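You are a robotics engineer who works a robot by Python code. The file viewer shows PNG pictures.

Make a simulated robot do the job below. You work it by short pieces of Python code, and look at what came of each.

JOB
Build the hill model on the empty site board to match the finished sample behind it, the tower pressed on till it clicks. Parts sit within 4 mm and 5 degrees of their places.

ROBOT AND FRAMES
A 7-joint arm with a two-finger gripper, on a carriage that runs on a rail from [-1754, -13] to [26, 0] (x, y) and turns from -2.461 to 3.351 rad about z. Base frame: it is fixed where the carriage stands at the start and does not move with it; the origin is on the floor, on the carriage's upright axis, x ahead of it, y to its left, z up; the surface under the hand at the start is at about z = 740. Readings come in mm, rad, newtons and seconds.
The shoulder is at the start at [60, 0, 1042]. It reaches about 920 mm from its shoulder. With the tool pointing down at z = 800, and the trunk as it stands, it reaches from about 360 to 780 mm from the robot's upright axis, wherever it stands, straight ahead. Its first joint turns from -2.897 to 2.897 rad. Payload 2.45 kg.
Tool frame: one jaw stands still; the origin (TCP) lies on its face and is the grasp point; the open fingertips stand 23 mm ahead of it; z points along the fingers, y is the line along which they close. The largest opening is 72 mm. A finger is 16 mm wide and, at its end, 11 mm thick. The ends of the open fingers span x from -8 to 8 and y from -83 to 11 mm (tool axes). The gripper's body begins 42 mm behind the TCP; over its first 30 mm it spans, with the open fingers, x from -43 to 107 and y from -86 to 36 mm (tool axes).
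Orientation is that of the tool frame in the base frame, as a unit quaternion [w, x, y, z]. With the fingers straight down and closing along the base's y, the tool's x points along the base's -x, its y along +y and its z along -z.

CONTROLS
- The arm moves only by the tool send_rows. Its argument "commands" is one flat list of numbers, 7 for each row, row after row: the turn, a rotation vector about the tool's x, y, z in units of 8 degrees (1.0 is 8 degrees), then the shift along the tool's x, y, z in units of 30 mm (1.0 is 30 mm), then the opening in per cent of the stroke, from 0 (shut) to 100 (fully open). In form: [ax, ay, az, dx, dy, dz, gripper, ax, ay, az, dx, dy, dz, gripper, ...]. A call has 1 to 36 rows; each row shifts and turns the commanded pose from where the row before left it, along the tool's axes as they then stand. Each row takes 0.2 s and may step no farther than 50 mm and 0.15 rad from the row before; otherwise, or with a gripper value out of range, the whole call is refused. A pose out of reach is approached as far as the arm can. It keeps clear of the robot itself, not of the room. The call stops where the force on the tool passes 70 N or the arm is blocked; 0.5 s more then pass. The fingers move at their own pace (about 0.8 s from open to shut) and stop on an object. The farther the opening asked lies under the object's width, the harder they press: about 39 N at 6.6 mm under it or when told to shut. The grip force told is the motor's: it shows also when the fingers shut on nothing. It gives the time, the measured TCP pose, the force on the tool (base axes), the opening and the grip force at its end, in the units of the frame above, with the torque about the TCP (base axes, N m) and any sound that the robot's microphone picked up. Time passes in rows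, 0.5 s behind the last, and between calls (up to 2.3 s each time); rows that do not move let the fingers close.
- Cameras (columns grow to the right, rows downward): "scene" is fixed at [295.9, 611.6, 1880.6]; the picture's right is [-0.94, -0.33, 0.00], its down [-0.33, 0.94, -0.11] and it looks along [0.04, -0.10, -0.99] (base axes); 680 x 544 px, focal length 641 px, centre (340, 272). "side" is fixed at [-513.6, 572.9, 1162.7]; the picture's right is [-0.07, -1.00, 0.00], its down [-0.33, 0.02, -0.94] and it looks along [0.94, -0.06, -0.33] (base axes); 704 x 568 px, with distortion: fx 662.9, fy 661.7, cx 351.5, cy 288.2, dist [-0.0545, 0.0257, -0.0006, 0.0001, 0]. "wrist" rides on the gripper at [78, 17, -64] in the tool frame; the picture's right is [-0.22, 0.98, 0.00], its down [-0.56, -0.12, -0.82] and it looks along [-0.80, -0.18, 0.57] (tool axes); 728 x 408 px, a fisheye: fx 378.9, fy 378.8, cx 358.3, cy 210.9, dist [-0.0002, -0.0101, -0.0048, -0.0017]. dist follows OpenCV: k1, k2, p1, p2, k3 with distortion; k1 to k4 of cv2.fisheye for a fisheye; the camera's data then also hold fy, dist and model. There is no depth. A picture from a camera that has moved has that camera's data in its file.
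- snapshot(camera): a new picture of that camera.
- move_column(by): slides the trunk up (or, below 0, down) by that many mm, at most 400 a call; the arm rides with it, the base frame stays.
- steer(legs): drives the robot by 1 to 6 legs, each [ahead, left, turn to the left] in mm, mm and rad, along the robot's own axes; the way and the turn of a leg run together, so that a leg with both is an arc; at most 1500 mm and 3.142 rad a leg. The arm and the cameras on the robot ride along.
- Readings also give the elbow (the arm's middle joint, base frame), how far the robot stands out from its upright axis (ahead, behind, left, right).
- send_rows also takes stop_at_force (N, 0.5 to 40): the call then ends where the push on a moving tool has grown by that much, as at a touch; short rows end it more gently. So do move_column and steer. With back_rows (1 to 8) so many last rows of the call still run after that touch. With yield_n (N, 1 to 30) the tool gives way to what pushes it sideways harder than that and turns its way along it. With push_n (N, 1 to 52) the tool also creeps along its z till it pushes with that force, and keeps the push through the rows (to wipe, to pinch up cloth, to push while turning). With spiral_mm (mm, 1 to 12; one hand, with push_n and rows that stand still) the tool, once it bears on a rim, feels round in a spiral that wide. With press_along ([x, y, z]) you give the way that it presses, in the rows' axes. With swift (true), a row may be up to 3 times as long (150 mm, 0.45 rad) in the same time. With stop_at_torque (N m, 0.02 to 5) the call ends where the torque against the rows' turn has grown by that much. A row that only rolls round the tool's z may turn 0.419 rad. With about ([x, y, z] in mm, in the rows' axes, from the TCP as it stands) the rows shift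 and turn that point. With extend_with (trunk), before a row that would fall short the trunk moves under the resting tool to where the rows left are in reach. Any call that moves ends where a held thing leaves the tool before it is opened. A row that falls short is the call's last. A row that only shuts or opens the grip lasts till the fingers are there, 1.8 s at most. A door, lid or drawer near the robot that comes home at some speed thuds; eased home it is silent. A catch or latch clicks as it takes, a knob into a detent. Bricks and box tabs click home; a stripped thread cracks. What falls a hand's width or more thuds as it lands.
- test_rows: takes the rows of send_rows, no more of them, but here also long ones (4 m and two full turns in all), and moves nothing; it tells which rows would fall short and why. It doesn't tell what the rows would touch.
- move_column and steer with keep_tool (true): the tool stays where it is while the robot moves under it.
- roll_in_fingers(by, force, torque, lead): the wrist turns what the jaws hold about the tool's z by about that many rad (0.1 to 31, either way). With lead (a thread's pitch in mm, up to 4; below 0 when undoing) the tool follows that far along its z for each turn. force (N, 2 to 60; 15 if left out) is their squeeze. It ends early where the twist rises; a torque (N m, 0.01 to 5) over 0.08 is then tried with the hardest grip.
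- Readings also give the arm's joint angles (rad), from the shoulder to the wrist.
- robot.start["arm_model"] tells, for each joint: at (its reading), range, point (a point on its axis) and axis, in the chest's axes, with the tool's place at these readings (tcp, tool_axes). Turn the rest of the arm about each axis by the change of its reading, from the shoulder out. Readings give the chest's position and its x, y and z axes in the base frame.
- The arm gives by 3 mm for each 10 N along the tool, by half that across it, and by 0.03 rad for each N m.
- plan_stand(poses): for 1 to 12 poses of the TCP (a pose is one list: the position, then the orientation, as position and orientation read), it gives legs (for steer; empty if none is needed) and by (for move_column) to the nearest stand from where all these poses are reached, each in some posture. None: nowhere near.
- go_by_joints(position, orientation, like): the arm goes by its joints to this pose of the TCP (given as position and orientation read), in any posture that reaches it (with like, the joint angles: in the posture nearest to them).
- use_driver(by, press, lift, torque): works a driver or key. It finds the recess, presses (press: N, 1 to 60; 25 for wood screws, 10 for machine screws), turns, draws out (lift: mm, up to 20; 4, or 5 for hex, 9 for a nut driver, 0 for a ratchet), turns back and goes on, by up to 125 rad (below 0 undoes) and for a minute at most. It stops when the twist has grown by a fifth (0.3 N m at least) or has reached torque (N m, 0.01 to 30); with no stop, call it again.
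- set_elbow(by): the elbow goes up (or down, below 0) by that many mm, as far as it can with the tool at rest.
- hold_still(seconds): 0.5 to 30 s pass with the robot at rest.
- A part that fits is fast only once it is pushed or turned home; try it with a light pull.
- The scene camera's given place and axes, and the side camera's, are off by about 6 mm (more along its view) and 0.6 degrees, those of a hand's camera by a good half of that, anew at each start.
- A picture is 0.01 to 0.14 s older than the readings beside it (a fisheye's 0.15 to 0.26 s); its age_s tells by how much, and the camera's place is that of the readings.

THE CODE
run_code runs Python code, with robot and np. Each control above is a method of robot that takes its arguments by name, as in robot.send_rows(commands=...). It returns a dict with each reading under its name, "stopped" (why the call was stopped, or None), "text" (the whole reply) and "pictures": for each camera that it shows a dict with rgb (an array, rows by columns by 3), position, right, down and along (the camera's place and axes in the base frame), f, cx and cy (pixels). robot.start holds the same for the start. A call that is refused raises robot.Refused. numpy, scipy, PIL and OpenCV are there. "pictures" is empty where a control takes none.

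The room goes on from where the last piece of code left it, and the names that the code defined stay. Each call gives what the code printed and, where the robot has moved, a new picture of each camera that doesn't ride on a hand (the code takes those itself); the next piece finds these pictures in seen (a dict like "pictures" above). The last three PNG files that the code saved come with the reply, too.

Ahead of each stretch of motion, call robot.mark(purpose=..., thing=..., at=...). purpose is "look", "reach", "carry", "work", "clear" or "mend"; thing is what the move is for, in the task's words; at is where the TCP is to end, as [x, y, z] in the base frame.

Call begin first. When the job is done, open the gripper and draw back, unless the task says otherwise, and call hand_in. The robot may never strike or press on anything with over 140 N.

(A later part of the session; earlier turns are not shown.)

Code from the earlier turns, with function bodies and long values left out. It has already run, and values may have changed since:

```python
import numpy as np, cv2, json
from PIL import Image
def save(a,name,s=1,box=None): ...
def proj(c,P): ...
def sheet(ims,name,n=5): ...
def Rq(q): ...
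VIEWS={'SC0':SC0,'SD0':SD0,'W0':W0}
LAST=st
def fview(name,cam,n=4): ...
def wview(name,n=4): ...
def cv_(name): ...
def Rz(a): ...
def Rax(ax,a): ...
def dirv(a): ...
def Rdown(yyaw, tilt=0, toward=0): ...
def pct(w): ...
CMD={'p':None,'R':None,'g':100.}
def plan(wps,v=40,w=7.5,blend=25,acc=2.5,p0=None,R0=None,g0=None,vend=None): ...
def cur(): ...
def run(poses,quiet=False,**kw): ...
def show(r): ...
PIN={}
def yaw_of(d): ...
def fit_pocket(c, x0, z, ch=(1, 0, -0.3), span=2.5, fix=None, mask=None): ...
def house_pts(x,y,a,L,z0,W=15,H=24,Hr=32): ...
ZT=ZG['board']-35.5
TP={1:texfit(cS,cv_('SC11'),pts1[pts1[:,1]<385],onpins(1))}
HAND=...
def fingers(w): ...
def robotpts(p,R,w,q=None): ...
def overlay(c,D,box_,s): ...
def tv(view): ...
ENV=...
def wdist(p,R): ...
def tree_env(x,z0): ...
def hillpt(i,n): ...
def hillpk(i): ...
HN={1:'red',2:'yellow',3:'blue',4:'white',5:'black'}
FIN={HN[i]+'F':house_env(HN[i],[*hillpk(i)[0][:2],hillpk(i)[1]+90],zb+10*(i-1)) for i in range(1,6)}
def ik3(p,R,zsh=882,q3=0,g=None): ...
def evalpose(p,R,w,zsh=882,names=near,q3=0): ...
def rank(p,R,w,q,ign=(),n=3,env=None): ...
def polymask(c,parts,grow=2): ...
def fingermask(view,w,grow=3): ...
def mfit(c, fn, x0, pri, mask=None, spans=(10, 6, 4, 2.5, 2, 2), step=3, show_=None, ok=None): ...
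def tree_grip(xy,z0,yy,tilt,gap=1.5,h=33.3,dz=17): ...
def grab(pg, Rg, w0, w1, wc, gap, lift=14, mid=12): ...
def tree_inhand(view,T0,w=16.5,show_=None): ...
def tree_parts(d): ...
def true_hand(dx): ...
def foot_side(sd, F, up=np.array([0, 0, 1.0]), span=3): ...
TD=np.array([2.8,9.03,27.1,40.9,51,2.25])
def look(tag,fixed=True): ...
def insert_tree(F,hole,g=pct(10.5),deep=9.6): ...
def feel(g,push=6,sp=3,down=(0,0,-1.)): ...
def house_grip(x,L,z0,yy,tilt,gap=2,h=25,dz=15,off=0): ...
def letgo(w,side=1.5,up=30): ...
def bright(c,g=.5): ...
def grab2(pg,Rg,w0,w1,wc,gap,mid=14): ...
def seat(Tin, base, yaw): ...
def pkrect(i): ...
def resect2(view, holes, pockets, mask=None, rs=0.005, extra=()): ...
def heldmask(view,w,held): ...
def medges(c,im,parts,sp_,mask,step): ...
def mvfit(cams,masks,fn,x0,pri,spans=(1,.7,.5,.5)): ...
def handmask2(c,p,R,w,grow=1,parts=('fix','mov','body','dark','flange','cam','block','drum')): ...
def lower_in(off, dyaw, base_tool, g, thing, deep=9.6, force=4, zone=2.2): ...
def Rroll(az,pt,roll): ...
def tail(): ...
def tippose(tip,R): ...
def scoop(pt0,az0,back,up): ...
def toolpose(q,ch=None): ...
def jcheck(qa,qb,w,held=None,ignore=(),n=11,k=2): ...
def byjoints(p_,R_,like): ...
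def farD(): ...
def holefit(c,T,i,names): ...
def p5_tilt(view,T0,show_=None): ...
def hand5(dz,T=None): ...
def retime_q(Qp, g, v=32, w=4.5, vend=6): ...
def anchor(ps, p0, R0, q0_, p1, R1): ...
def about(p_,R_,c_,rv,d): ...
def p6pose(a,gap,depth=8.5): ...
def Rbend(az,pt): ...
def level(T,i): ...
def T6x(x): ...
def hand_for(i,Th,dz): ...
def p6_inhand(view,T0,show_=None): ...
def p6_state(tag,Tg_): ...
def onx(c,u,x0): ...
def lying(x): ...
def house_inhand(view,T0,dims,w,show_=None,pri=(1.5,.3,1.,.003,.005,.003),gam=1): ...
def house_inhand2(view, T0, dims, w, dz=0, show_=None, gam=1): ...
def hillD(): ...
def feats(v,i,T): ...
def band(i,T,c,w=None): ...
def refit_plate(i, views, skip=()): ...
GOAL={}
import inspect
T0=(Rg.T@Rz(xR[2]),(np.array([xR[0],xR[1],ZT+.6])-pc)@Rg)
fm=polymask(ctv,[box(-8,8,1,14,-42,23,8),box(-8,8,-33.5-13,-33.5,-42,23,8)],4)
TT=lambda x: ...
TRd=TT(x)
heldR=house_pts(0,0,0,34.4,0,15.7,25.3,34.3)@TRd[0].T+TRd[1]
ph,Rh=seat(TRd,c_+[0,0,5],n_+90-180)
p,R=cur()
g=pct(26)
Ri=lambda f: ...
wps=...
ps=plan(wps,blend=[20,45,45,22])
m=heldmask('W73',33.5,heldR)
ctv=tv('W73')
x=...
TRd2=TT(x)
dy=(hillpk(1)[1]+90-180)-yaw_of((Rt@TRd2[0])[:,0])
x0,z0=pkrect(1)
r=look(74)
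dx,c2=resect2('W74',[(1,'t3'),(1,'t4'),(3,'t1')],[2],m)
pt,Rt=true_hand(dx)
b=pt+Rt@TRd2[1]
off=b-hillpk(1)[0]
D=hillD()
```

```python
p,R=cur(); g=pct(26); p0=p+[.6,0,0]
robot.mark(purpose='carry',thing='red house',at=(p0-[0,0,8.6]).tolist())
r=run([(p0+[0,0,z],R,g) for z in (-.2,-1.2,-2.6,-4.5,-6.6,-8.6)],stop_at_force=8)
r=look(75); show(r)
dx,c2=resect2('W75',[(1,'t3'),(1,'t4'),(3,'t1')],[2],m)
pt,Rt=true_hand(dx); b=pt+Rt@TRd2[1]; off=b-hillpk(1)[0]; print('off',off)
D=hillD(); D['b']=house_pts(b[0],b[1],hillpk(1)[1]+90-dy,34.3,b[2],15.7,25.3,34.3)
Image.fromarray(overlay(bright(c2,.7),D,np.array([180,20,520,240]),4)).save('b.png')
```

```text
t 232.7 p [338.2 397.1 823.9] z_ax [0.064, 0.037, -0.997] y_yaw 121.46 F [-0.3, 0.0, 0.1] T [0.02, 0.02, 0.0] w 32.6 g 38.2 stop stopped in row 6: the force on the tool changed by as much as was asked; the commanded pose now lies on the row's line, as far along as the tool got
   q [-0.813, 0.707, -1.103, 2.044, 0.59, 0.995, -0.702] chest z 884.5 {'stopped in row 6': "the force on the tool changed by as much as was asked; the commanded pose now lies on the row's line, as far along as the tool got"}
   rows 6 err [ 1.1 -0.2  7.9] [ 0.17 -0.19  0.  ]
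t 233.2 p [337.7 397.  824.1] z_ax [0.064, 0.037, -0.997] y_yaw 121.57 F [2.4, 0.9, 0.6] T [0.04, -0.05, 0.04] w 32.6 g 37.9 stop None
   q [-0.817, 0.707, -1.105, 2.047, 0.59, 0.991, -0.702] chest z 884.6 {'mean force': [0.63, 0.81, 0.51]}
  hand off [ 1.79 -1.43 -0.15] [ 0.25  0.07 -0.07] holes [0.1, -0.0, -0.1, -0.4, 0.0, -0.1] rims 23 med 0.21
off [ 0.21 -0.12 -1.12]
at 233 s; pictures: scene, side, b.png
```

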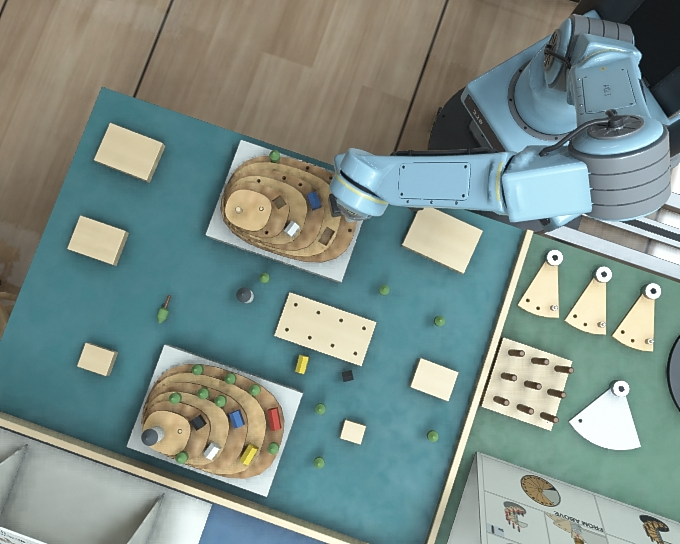

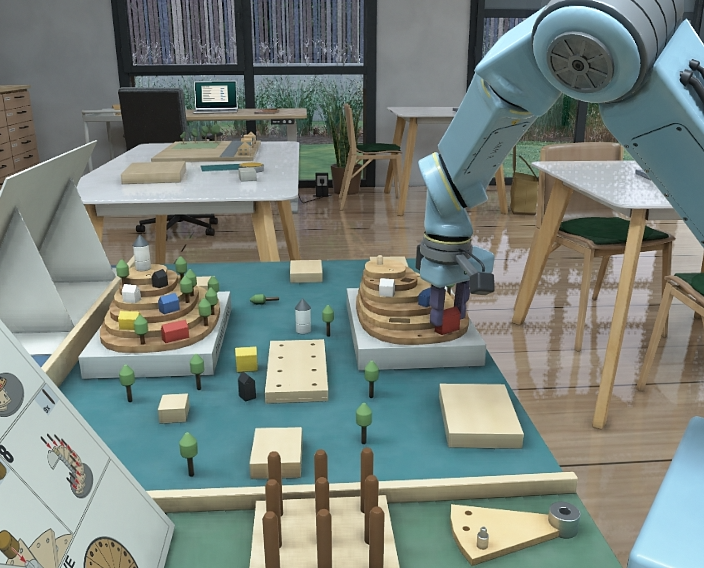

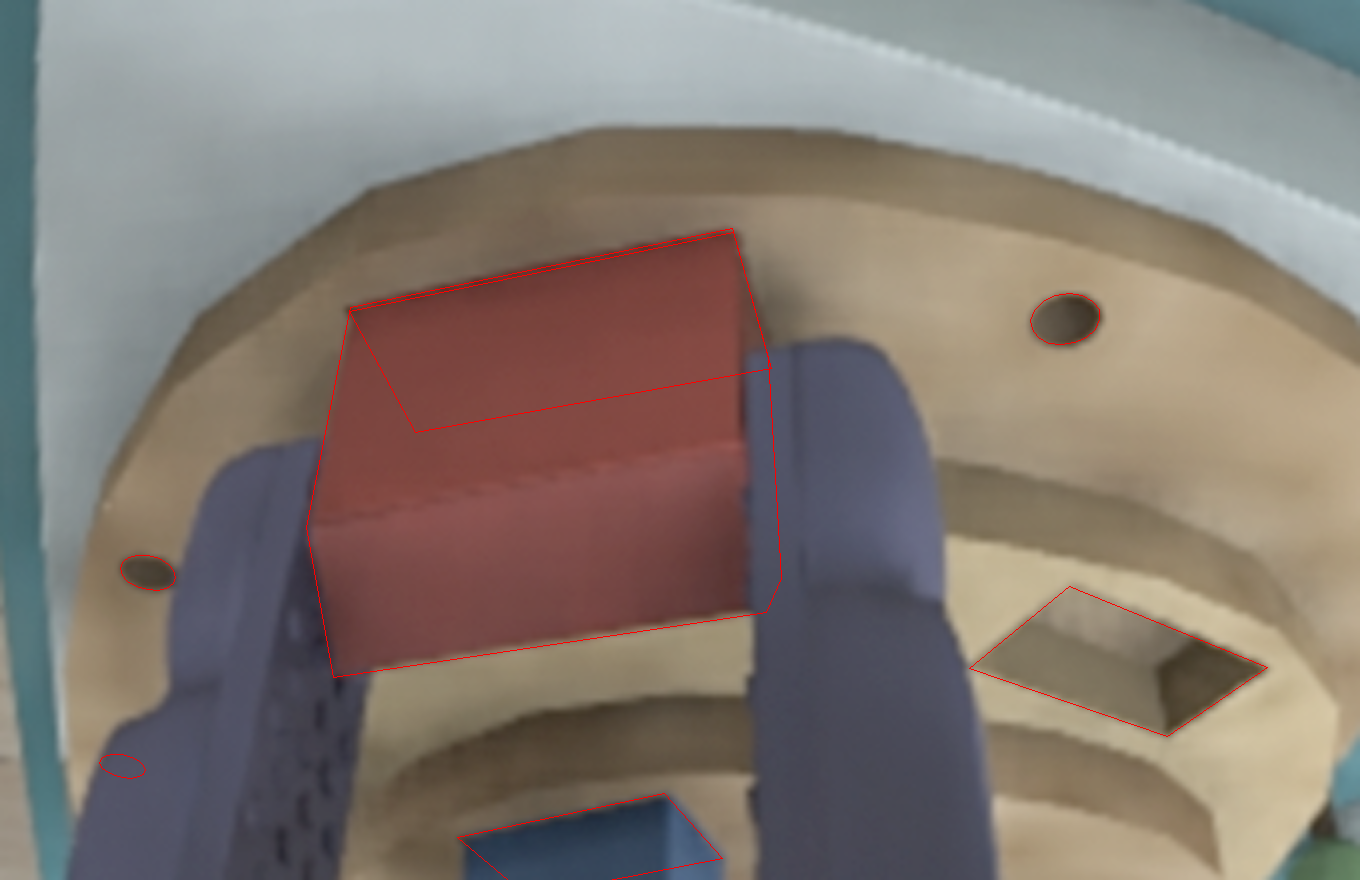

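```python
for v in('W73','W74','W75'):
    x=mfit(tv(v),lambda x:[house_pts(0,0,0,x[4],0,15.7,25.3,34.3)@(T0[0]@Rax([1,0,0],x[5])@Rz(x[3])).T+T0[1]+T0[0]@x[:3]],np.array([.3,.5,.6,0,34.3,0]),np.array([1,2,.5,1,.3,1]),fm,spans=(3,2,2))
wview('W75b',8); fview('SD75b','side',16)
a=bright(VIEWS['W75b'],.6)['rgb']; b_=bright(VIEWS['W74'],.6)['rgb']
sheet([cv2.resize(i[60:135,255:390],None,fx=9,fy=9,interpolation=cv2.INTER_CUBIC) for i in (b_,a)],'a.png',1)
u=proj(cv_('SD75b'),hillpk(1)[0])[0].astype(int); bx=np.array([u[0]-28,u[1]-26,u[0]+28,u[1]+14])
sheet([overlay(bright(cv_(v),.7),{},bx,12) for v in('SD71','SD73','SD74')]+[overlay(bright(cv_('SD75b'),.7),{},bx,12)],'b.png',2)
```

```text
fit [ 0.36  0.58  0.64  0.19 34.32 -0.01] n 78 med res 0.11 px
  fit [ 0.36  0.46  0.52 -0.06 34.37 -0.38] n 78 med res 0.13 px
  fit [ 0.23  0.42  0.63 -0.01 34.43 -0.22] n 78 med res 0.14 px
at 233 s; pictures: a.png, b.png
```

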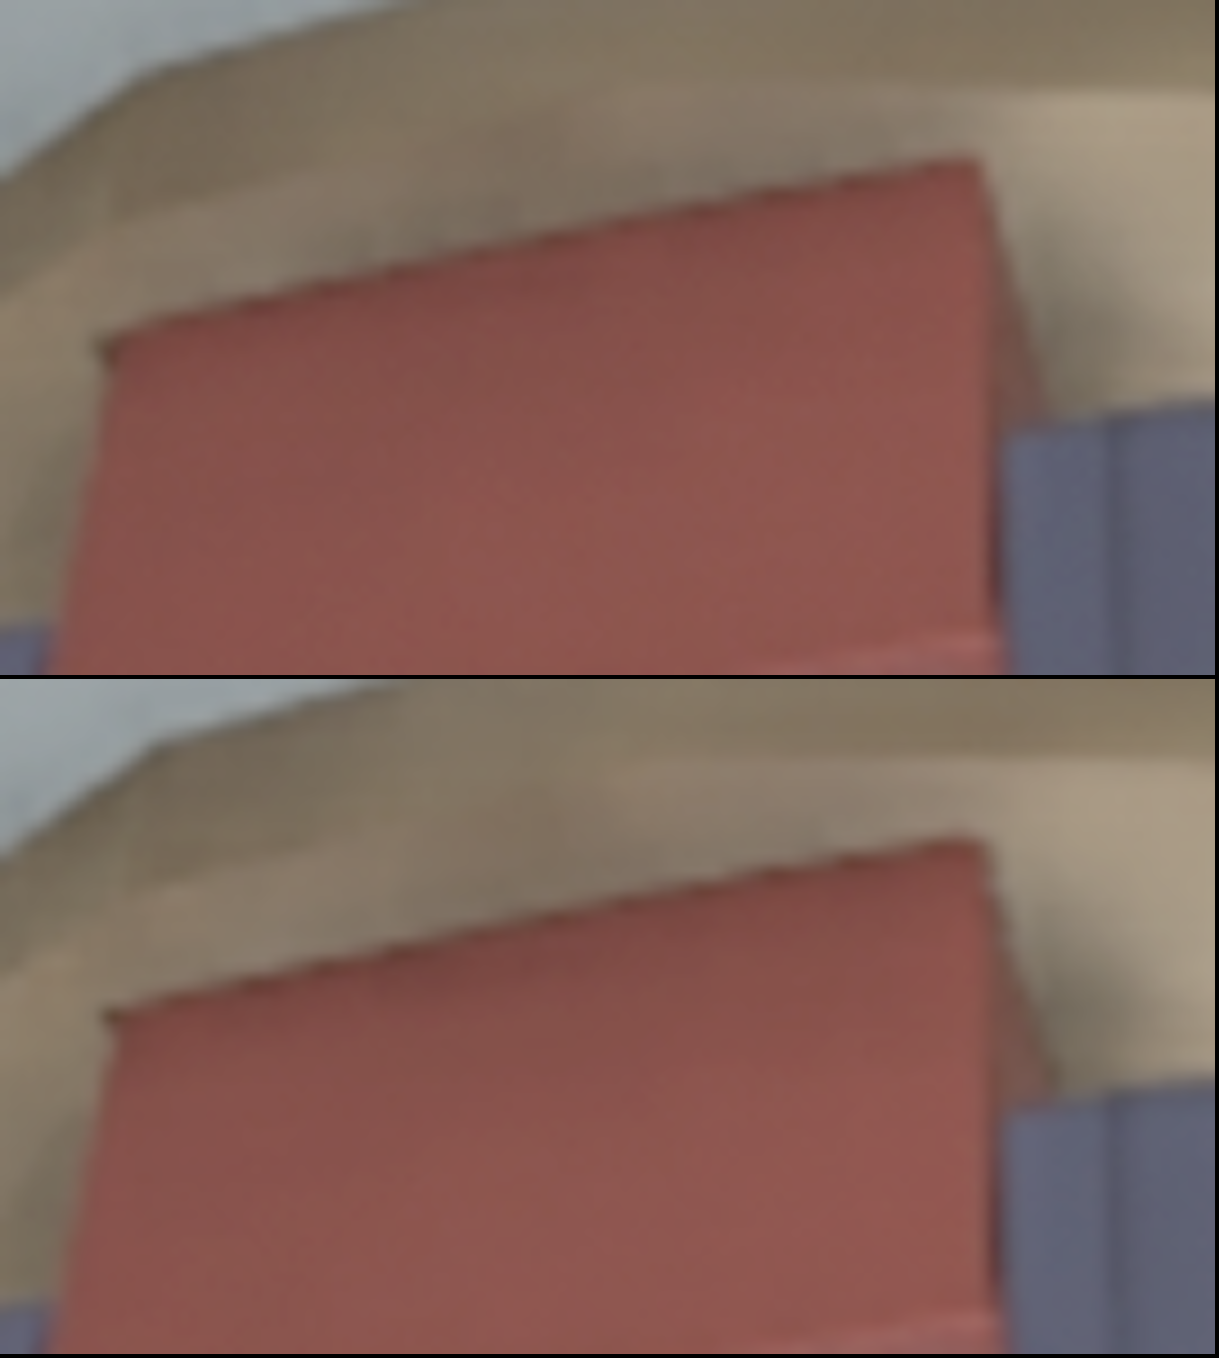

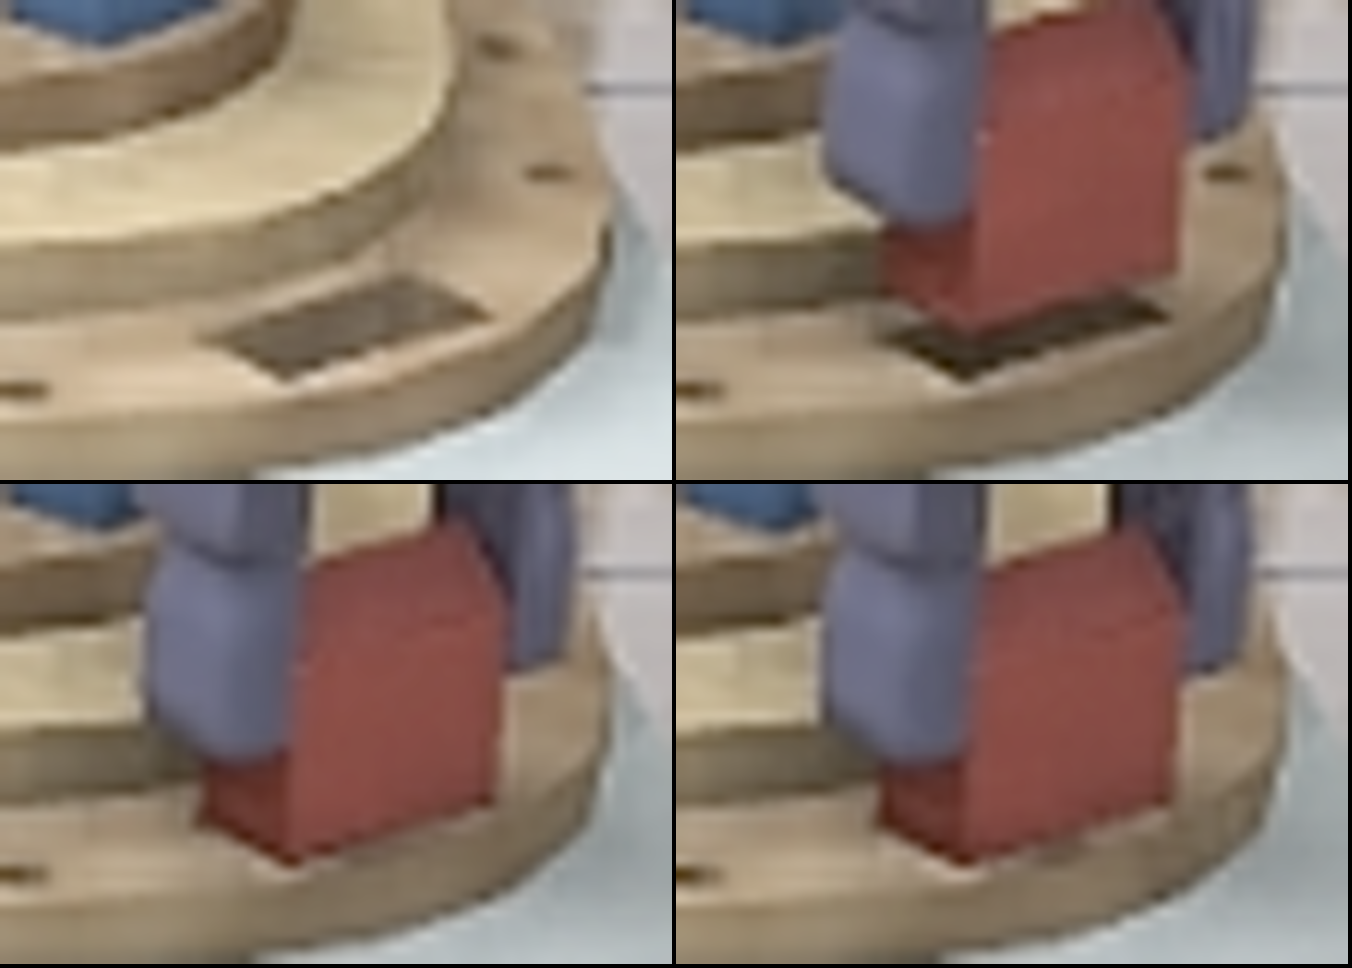

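```python
p,R=cur(); nn=dirv(hillpk(1)[1]); Q=Rz(.25)
robot.mark(purpose='work',thing='red house',at=(p-[0,0,8.8]).tolist())
bb=p+R@TRd2[1]; R2=Q@R; p2=bb+nn*.5-R2@TRd2[1]
r=run([((p+p2)/2,Rz(.12)@R,g)]+[(p2,R2,g)]*4,push_n=10,press_along=[float(v) for v in R.T@np.array([0,0,-1.])]); print(r['text'][:400])
r=look(76); show(r)
dx,c2=resect2('W76',[(1,'t3'),(1,'t4'),(3,'t1')],[2],m)
pt,Rt=true_hand(dx); b=pt+Rt@TRd2[1]; off=b-hillpk(1)[0]; print('off',off)
D=hillD(); Image.fromarray(overlay(bright(c2,.7),D,np.array([180,20,520,240]),4)).save('b.png')
```

```text
t 234.7 p [338.7 396.  818.1] z_ax [0.062, 0.038, -0.997] y_yaw 121.94 F [2.9, 0.8, 1.4] T [0.05, -0.1, -0.01] w 32.6 g 38.7 stop None
   q [-0.801, 0.716, -1.082, 2.053, 0.614, 0.972, -0.717] chest z 884.5 {'mean force': [2.99, 1.31, 1.18]}
   rows 5 err [ 0.13 -1.32 -5.8 ] [0.06 0.13 0.23]
time_s: 234.7
position: [338.7, 396.0, 818.1]
orientation: [0.035, -0.275, 0.961, 0.01]
contact_force: [2.9, 0.8, 1.4]
mean force: [2.99, 1.31, 1.18]
torque: [0.05, -0.1, -0.01]
width: 32.6
grasp_force: 38.7
joint angles: [-0.801, 0.716, -1.082, 2.053, 0.614, 0.972, -0.717]
elbow: [61.8, 326.8, 1181.3]
joints allow a turn about the tool's z of: [5.061, -3.84]
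trunk travel left (down, up): [-368.0,
t 235.2 p [338.7 396.  817.9] z_ax [0.062, 0.038, -0.997] y_yaw 121.94 F [2.9, 1.2, 1.3] T [0.05, -0.11, 0.0] w 32.6 g 38.1 stop None
   q [-0.801, 0.716, -1.082, 2.054, 0.616, 0.972, -0.717] chest z 884.5 {'mean force': [3.18, 1.14, 1.74]}
  hand off [ 1.45 -0.11 -2.88] [ 0.24  0.15 -0.03] holes [-0.0, -0.0, -0.1, -0.3, 0.1, -0.2] rims 23 med 0.32
off [ 0.34  0.22 -9.7 ]
at 235 s; pictures: scene, side, b.png
```

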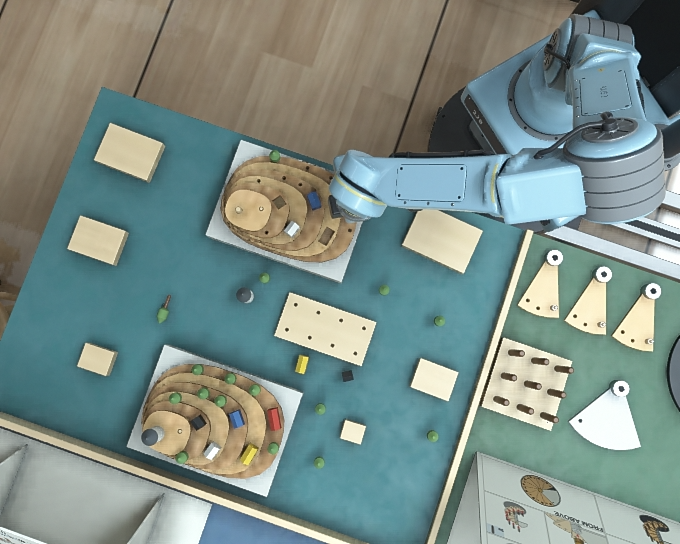

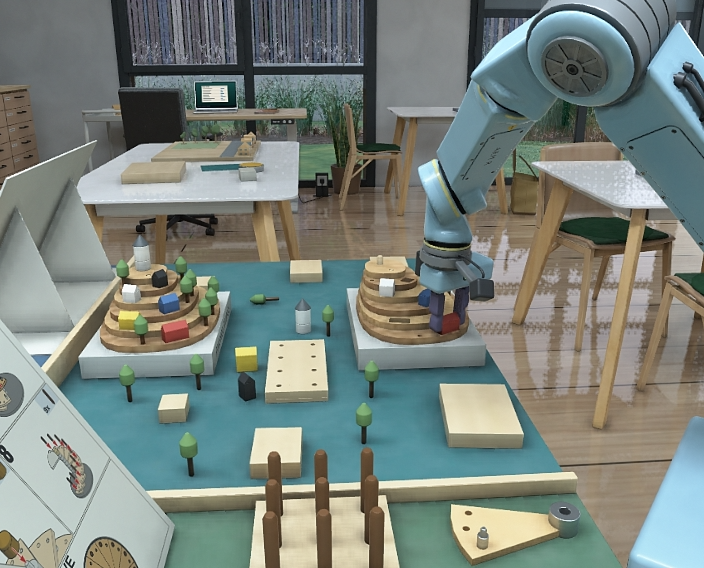

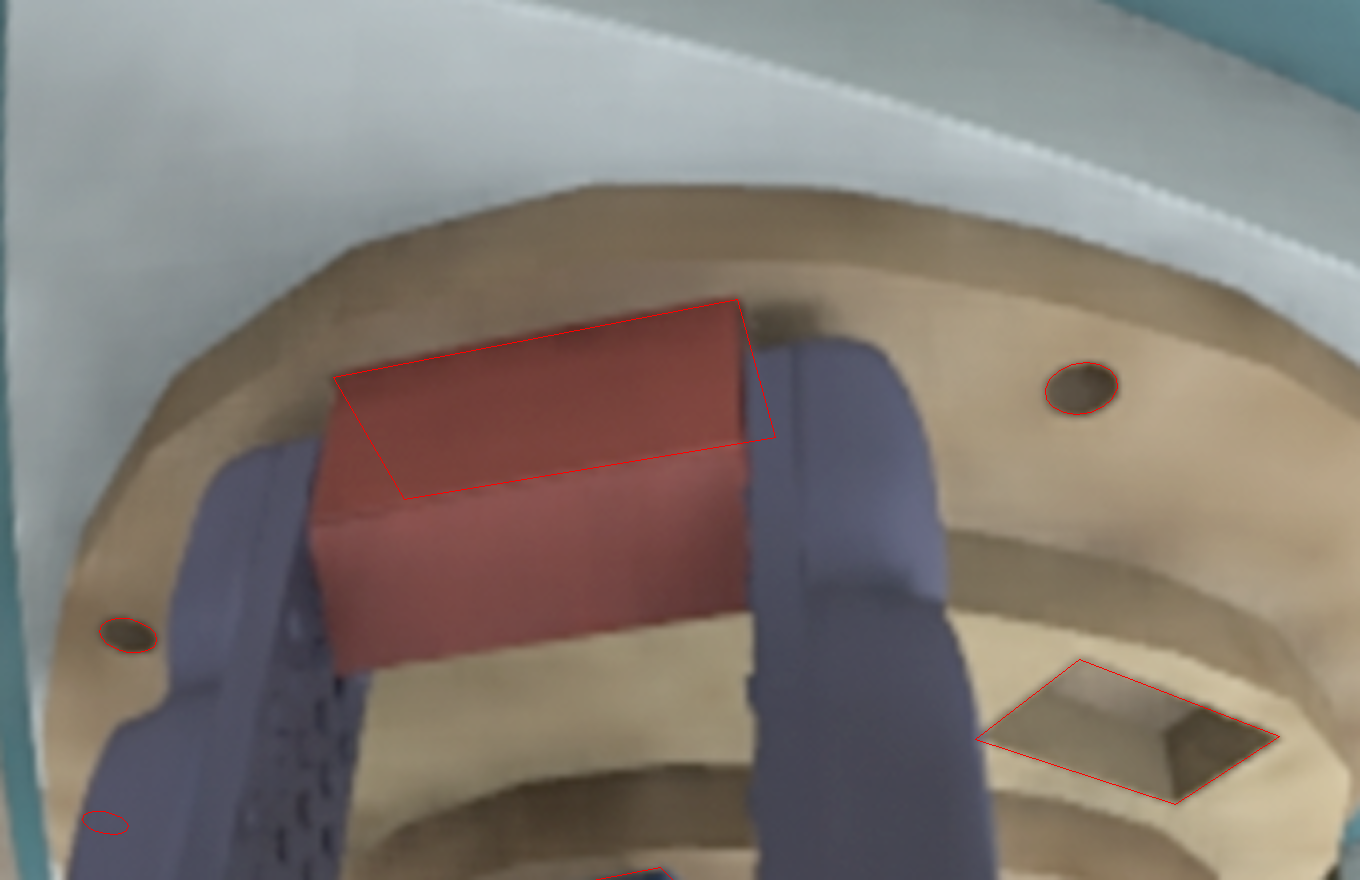

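```python
def refit_all(views,skip,pl=(1,2,3,4,5),store=True):
    for i in pl:
        try:
            T=refit_plate(i,views,skip)
            if store: TP[i]=T
        except Exception as e: print(i,'fail',e)
def vs_goal():
    for k,v in GOAL.items():
        if k in HN.values(): i=[j for j in HN if HN[j]==k][0]; P=hillpk(i)[0]
        else: P=hillpt(int(k[1]),k[2:])
        print(k,(P[:2]-v).round(1),end='; ')
    print()
Image.fromarray(overlay(cv_('SC76'),hillD(),np.array([200,130,380,290]),7)).save('a.png')
refit_all(['SC76'],('p1t1','pk1','p1t4','pk3','pk4'),store=False); vs_goal(); print(PIN)
```

```text
1 shift, turn from nominal [0.1  0.16 1.31] res 0.06
2 shift, turn from nominal [-0.04 -0.    0.34] res 0.0
3 shift, turn from nominal [0.04 0.14 1.14] res 0.06
4 shift, turn from nominal [-0.04  0.25  0.9 ] res 0.09
5 shift, turn from nominal [0.66 0.33 0.19] res 0.3
red [ 0.8 -3.2]; p1t1 [ 1.7 -0.4]; p1t2 [ 1.3 -1.2]; p1t3 [ 1.5 -2.5]; p1t4 [ 0.1 -3.6]; yellow [ 0.1 -1.6]; blue [ 0.4 -2.4]; p3t1 [ 0.2 -1.7]; p3t2 [ 0.4 -1.7]; white [-0.  -0.8]; p4t [ 0.3 -0.5]; black [ 0.3 -0.3]; p5t [-0.6 -0.8]; 
{'pinL': array([513.48, 462.68]), 'pinS': array([480.47, 447.38])}
at 235 s; pictures: a.png
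```

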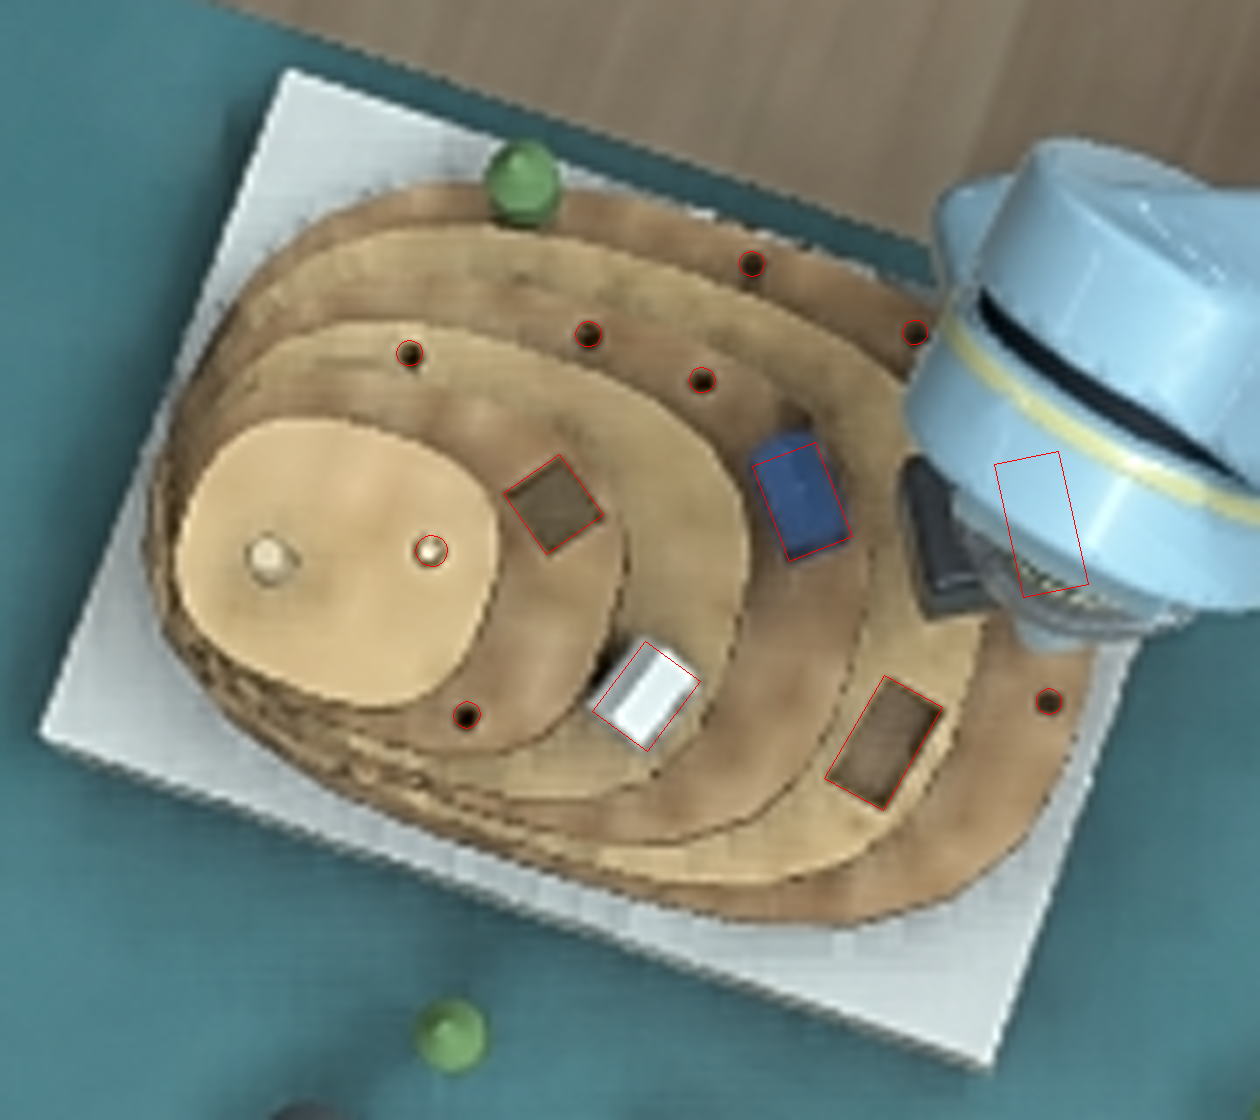

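```python
p,R=np.array(LAST['position']),Rq(LAST['orientation']); print(cur()[0],p,CMD['p'])
p,R=cur(); bb=p+R@TRd2[1]; ps=[]
for f in(.2,.5,.8,1,1):
    R2=Rz(-1.1*f)@R; ps.append((bb+np.array([-.7,3.1,.4])*f-R2@TRd2[1],R2,g))
robot.mark(purpose='mend',thing='plates turned on the pins',at=ps[-1][0].tolist())
r=run(ps,stop_at_force=9)
r=look(77); show(r)
refit_all(['SC77'],('p1t1','pk1','pk3','pk4')); vs_goal()
Image.fromarray(overlay(cv_('SC77'),hillD(),np.array([200,130,380,290]),7)).save('a.png')
```

```text
[338.7 396.  818.1] [338.7 396.  818.1] [338.57 397.32 823.9 ]
t 236.3 p [338.3 400.1 816.6] z_ax [0.059, 0.033, -0.998] y_yaw 120.99 F [-1.0, -0.2, 0.1] T [-0.05, -0.01, -0.05] w 32.6 g 38.5 stop None
   q [-0.806, 0.724, -1.086, 2.047, 0.614, 0.981, -0.698] chest z 884.5 {}
   rows 5 err [ 0.05  0.81 -1.9 ] [-0.25  0.18  0.15]
t 236.8 p [338.4 400.2 816.5] z_ax [0.062, 0.032, -0.998] y_yaw 121.09 F [0.5, -0.5, 0.1] T [-0.03, -0.03, 0.02] w 32.6 g 37.9 stop None
   q [-0.806, 0.724, -1.086, 2.047, 0.614, 0.981, -0.698] chest z 884.5 {'mean force': [0.2, -1.43, -0.11]}
1 shift, turn from nominal [ 0.3  -0.12  0.37] res 0.24
2 shift, turn from nominal [-0.03 -0.   -0.57] res 0.0
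3 shift, turn from nominal [0.08 0.28 0.38] res 0.12
4 shift, turn from nominal [-0.04  0.28  0.36] res 0.09
5 shift, turn from nominal [ 0.73  0.44 -0.25] res 0.33
red [-0.7 -0.7]; p1t1 [-0.4 -0.2]; p1t2 [-0.8 -0.1]; p1t3 [-0.6 -0.7]; p1t4 [-0.7 -0.8]; yellow [-0.3  0.7]; blue [-0.6 -0.6]; p3t1 [-1.1 -0.5]; p3t2 [-0.9 -1. ]; white [-0.8 -0. ]; p4t [-0.9 -0.3]; black [-0.2  0.4]; p5t [-0.5 -0.2];
at 237 s; pictures: scene, side, a.png
```

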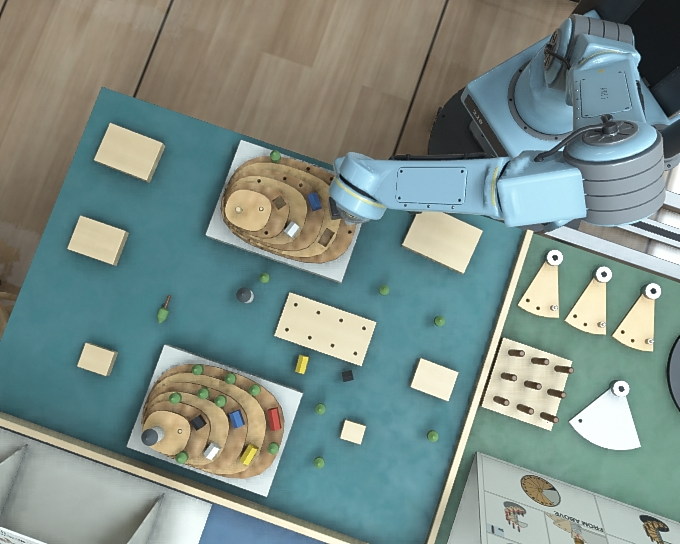

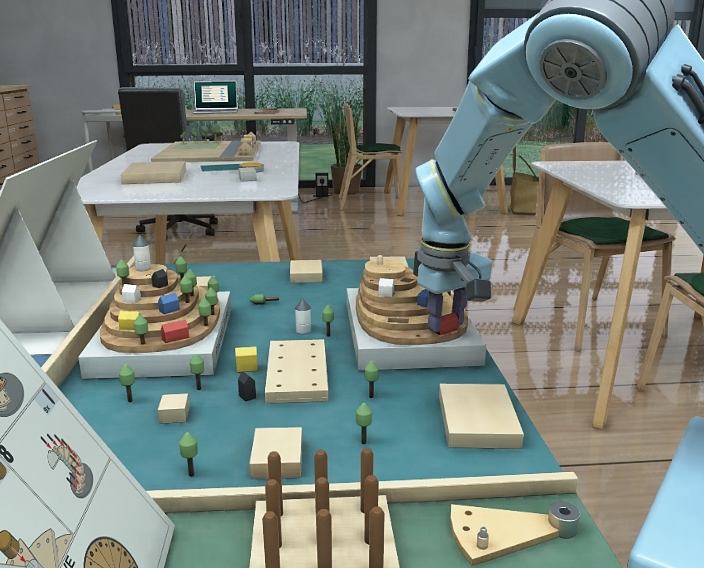

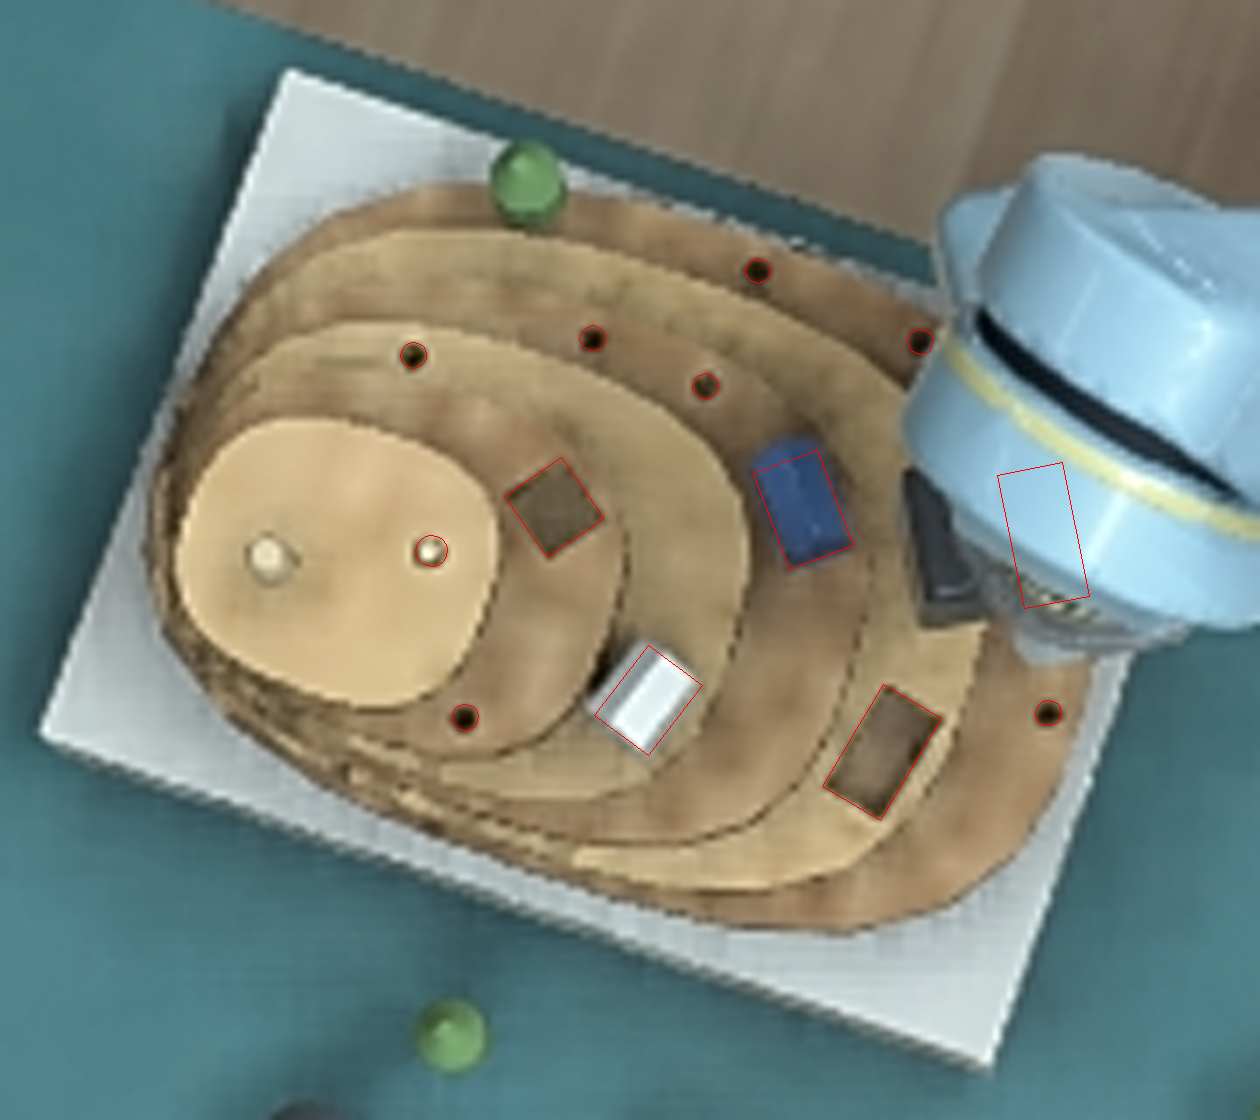

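```python
ENV['redF']=FIN['redF']
TPT=tree_parts(TD)
def lyparts(x): Rr,f=lying(x); return [P@Rr.T+f for P in TPT]
xH=mvfit([cv_('SC77'),cv_('SD77'),cv_('W73')][:2],[None,None],lambda x:lyparts(x),np.array([592,669,-84,0,0.]),np.array([4,4,8,8,.3]),spans=(2,1.5,1,.7,.5,.5))
ims=[]
for v in('SC77','SD77','W73'):
    c=cv_(v); u=proj(c,[xH[0],xH[1]-8,749])[0].astype(int); ims.append(overlay(c,dict(enumerate(lyparts(xH))),np.array([u[0]-25,u[1]-25,u[0]+25,u[1]+25]),9))
sheet(ims,'a.png',3)
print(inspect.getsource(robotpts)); 
for k,e in ENV.items(): print(k,{a:(np.round(b,0).tolist() if np.size(b)<5 else (np.array(b).min(0).round().tolist(),np.array(b).max(0).round().tolist())) for a,b in vars(e).items() if isinstance(b,(np.ndarray,float,int,list,tuple))}) if k in('b1','b2','b3','b4','b5','b6','site','table','rack','sample','tH') else None
```

```text
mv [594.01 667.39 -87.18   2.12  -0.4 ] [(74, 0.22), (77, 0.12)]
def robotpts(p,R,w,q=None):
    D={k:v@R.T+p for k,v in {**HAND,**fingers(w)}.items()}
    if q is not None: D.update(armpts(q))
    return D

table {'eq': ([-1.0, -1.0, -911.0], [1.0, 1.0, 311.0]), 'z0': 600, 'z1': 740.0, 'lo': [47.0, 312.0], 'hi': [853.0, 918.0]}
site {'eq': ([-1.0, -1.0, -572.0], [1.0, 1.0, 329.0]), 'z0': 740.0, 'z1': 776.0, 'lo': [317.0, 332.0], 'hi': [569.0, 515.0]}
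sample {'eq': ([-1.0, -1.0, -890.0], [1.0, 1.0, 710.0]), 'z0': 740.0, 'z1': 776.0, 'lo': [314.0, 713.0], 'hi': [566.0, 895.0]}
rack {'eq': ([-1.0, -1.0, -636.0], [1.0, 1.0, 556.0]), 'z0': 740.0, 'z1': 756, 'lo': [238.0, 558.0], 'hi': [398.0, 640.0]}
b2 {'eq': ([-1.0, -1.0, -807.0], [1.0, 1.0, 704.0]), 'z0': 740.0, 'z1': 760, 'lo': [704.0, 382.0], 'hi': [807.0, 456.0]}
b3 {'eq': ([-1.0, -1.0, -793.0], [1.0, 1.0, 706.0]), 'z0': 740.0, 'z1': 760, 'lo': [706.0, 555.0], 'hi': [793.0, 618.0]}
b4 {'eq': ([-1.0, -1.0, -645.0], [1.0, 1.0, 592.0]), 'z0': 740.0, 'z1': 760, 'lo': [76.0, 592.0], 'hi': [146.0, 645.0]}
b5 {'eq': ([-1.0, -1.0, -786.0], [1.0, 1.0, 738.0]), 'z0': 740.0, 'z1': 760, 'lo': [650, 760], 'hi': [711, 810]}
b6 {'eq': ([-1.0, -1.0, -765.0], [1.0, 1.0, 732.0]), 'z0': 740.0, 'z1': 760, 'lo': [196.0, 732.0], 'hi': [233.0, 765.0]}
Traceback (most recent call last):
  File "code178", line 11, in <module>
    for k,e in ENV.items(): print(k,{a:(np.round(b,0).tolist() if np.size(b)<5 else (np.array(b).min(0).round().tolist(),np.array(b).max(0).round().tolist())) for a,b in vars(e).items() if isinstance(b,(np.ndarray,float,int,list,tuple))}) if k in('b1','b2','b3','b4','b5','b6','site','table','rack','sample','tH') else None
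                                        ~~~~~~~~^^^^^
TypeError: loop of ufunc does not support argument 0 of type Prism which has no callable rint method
at 237 s; pictures: a.png
```

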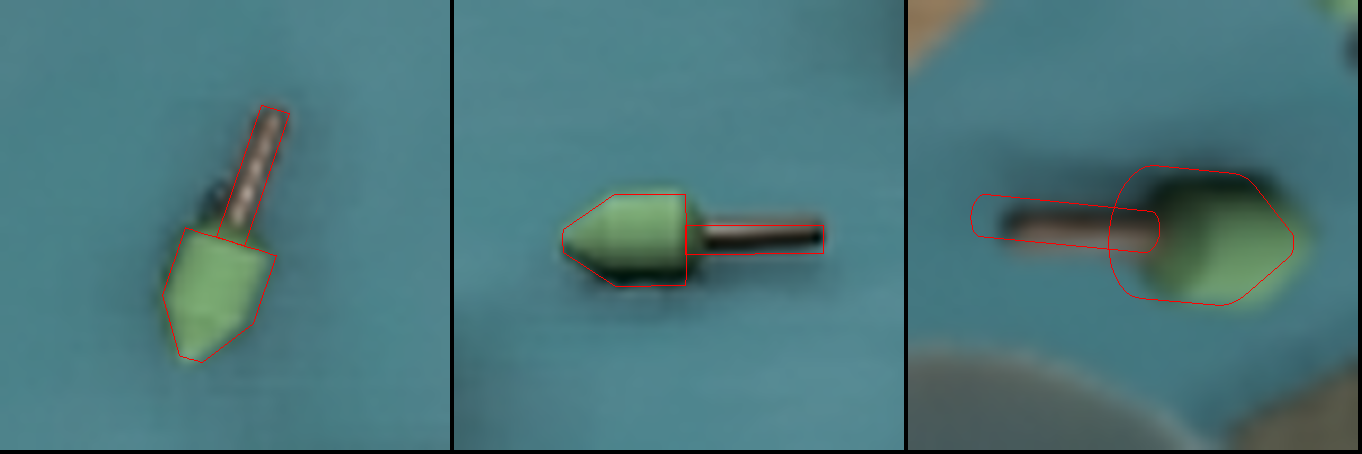

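```python
xH=np.array([593.8,667.4,-87.2,0,0.])
print({k:(v.min(0).round().tolist(),v.max(0).round().tolist()) for k,v in {**HAND,**fingers(20)}.items()})
def lie_grip(x,a,roll,dz=20,gap=1.5,x0=0,flip=False):
    # a>0: fingers lean toward the trunk's foot; roll about the trunk
    t=dirv(x[2]); R=Rdown(x[2]-90+180*flip,abs(a),x[2] if a>0 else x[2]+180); R=Rax(t,roll)@R
    return np.array([x[0],x[1],ZT+9.03])-R[:,2]*dz+R[:,1]*(8.85+gap-1.1)-R[:,0]*x0,R
for a in(-24,-28,-32,-36):
    for roll in(0,6,12):
        pg,Rg=lie_grip(xH,a,roll,20.5)
        print(a,roll,pg.round(),Rg[:,2].round(2),'d %.0f'%wdist(pg,Rg),rank(pg,Rg,24,None,('tH',),4))
```

```text
{'body': ([-21.0, -83.0, -76.0], [21.0, 25.0, -42.0]), 'dark': ([-43.0, -18.0, -83.0], [-20.0, 18.0, -47.0]), 'flange': ([-36.0, -36.0, -112.0], [36.0, 36.0, -80.0]), 'cam': ([36.0, 3.0, -90.0], [106.0, 34.0, -57.0]), 'block': ([-43.0, -43.0, -180.0], [43.0, 43.0, -120.0]), 'drum': ([-58.0, -58.0, -239.0], [58.0, 58.0, -124.0]), 'fix': ([-8.0, 0.0, -42.0], [8.0, 15.0, 23.0]), 'mov': ([-8.0, -35.0, -42.0], [8.0, -20.0, 23.0])}
-24 0 [585. 659. 768.] [-0.02  0.41 -0.91] d 755 [(3.5, 'fix', 'table'), (3.5, 'mov', 'table'), (22.3, 'cam', 'site'), (39.8, 'fix', 'sample')]
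-24 6 [583. 659. 767.] [ 0.08  0.41 -0.91] d 741 [(1.4, 'fix', 'table'), (5.1, 'mov', 'table'), (20.9, 'cam', 'site'), (39.8, 'fix', 'sample')]
-24 12 [581. 658. 765.] [ 0.17  0.42 -0.89] d 727 [(-0.6, 'fix', 'table'), (6.7, 'mov', 'table'), (19.4, 'cam', 'site'), (37.1, 'cam', 'table')]
-28 0 [585. 657. 767.] [-0.02  0.47 -0.88] d 746 [(3.1, 'fix', 'table'), (3.1, 'mov', 'table'), (16.1, 'cam', 'site'), (36.3, 'cam', 'table')]
-28 6 [583. 657. 766.] [ 0.07  0.47 -0.88] d 733 [(1.0, 'fix', 'table'), (4.6, 'mov', 'table'), (15.6, 'cam', 'site'), (34.3, 'cam', 'table')]
-28 12 [581. 657. 765.] [ 0.16  0.48 -0.86] d 719 [(-1.0, 'fix', 'table'), (6.3, 'mov', 'table'), (15.4, 'cam', 'site'), (29.7, 'cam', 'table')]
-32 0 [585. 656. 766.] [-0.03  0.53 -0.85] d 738 [(2.7, 'fix', 'table'), (2.7, 'mov', 'table'), (13.9, 'cam', 'site'), (28.3, 'cam', 'table')]
-32 6 [583. 656. 765.] [ 0.06  0.53 -0.84] d 724 [(0.6, 'fix', 'table'), (4.2, 'mov', 'table'), (13.8, 'cam', 'site'), (26.4, 'cam', 'table')]
-32 12 [582. 656. 764.] [ 0.15  0.54 -0.83] d 711 [(-1.4, 'fix', 'table'), (5.9, 'mov', 'table'), (13.8, 'cam', 'site'), (22.2, 'cam', 'table')]
-36 0 [585. 655. 766.] [-0.03  0.59 -0.81] d 730 [(2.3, 'fix', 'table'), (2.3, 'mov', 'table'), (12.7, 'cam', 'site'), (19.9, 'cam', 'table')]
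-36 6 [583. 655. 765.] [ 0.06  0.59 -0.8 ] d 717 [(0.2, 'fix', 'table'), (3.9, 'mov', 'table'), (12.2, 'cam', 'site'), (17.6, 'cam', 'table')]
-36 12 [582. 655. 763.] [ 0.14  0.6  -0.79] d 704 [(-1.8, 'fix', 'table'), (5.5, 'mov', 'table'), (12.0, 'cam', 'site'), (13.4, 'cam', 'table')]
at 237 s; pictures: none, as the robot has not moved
```

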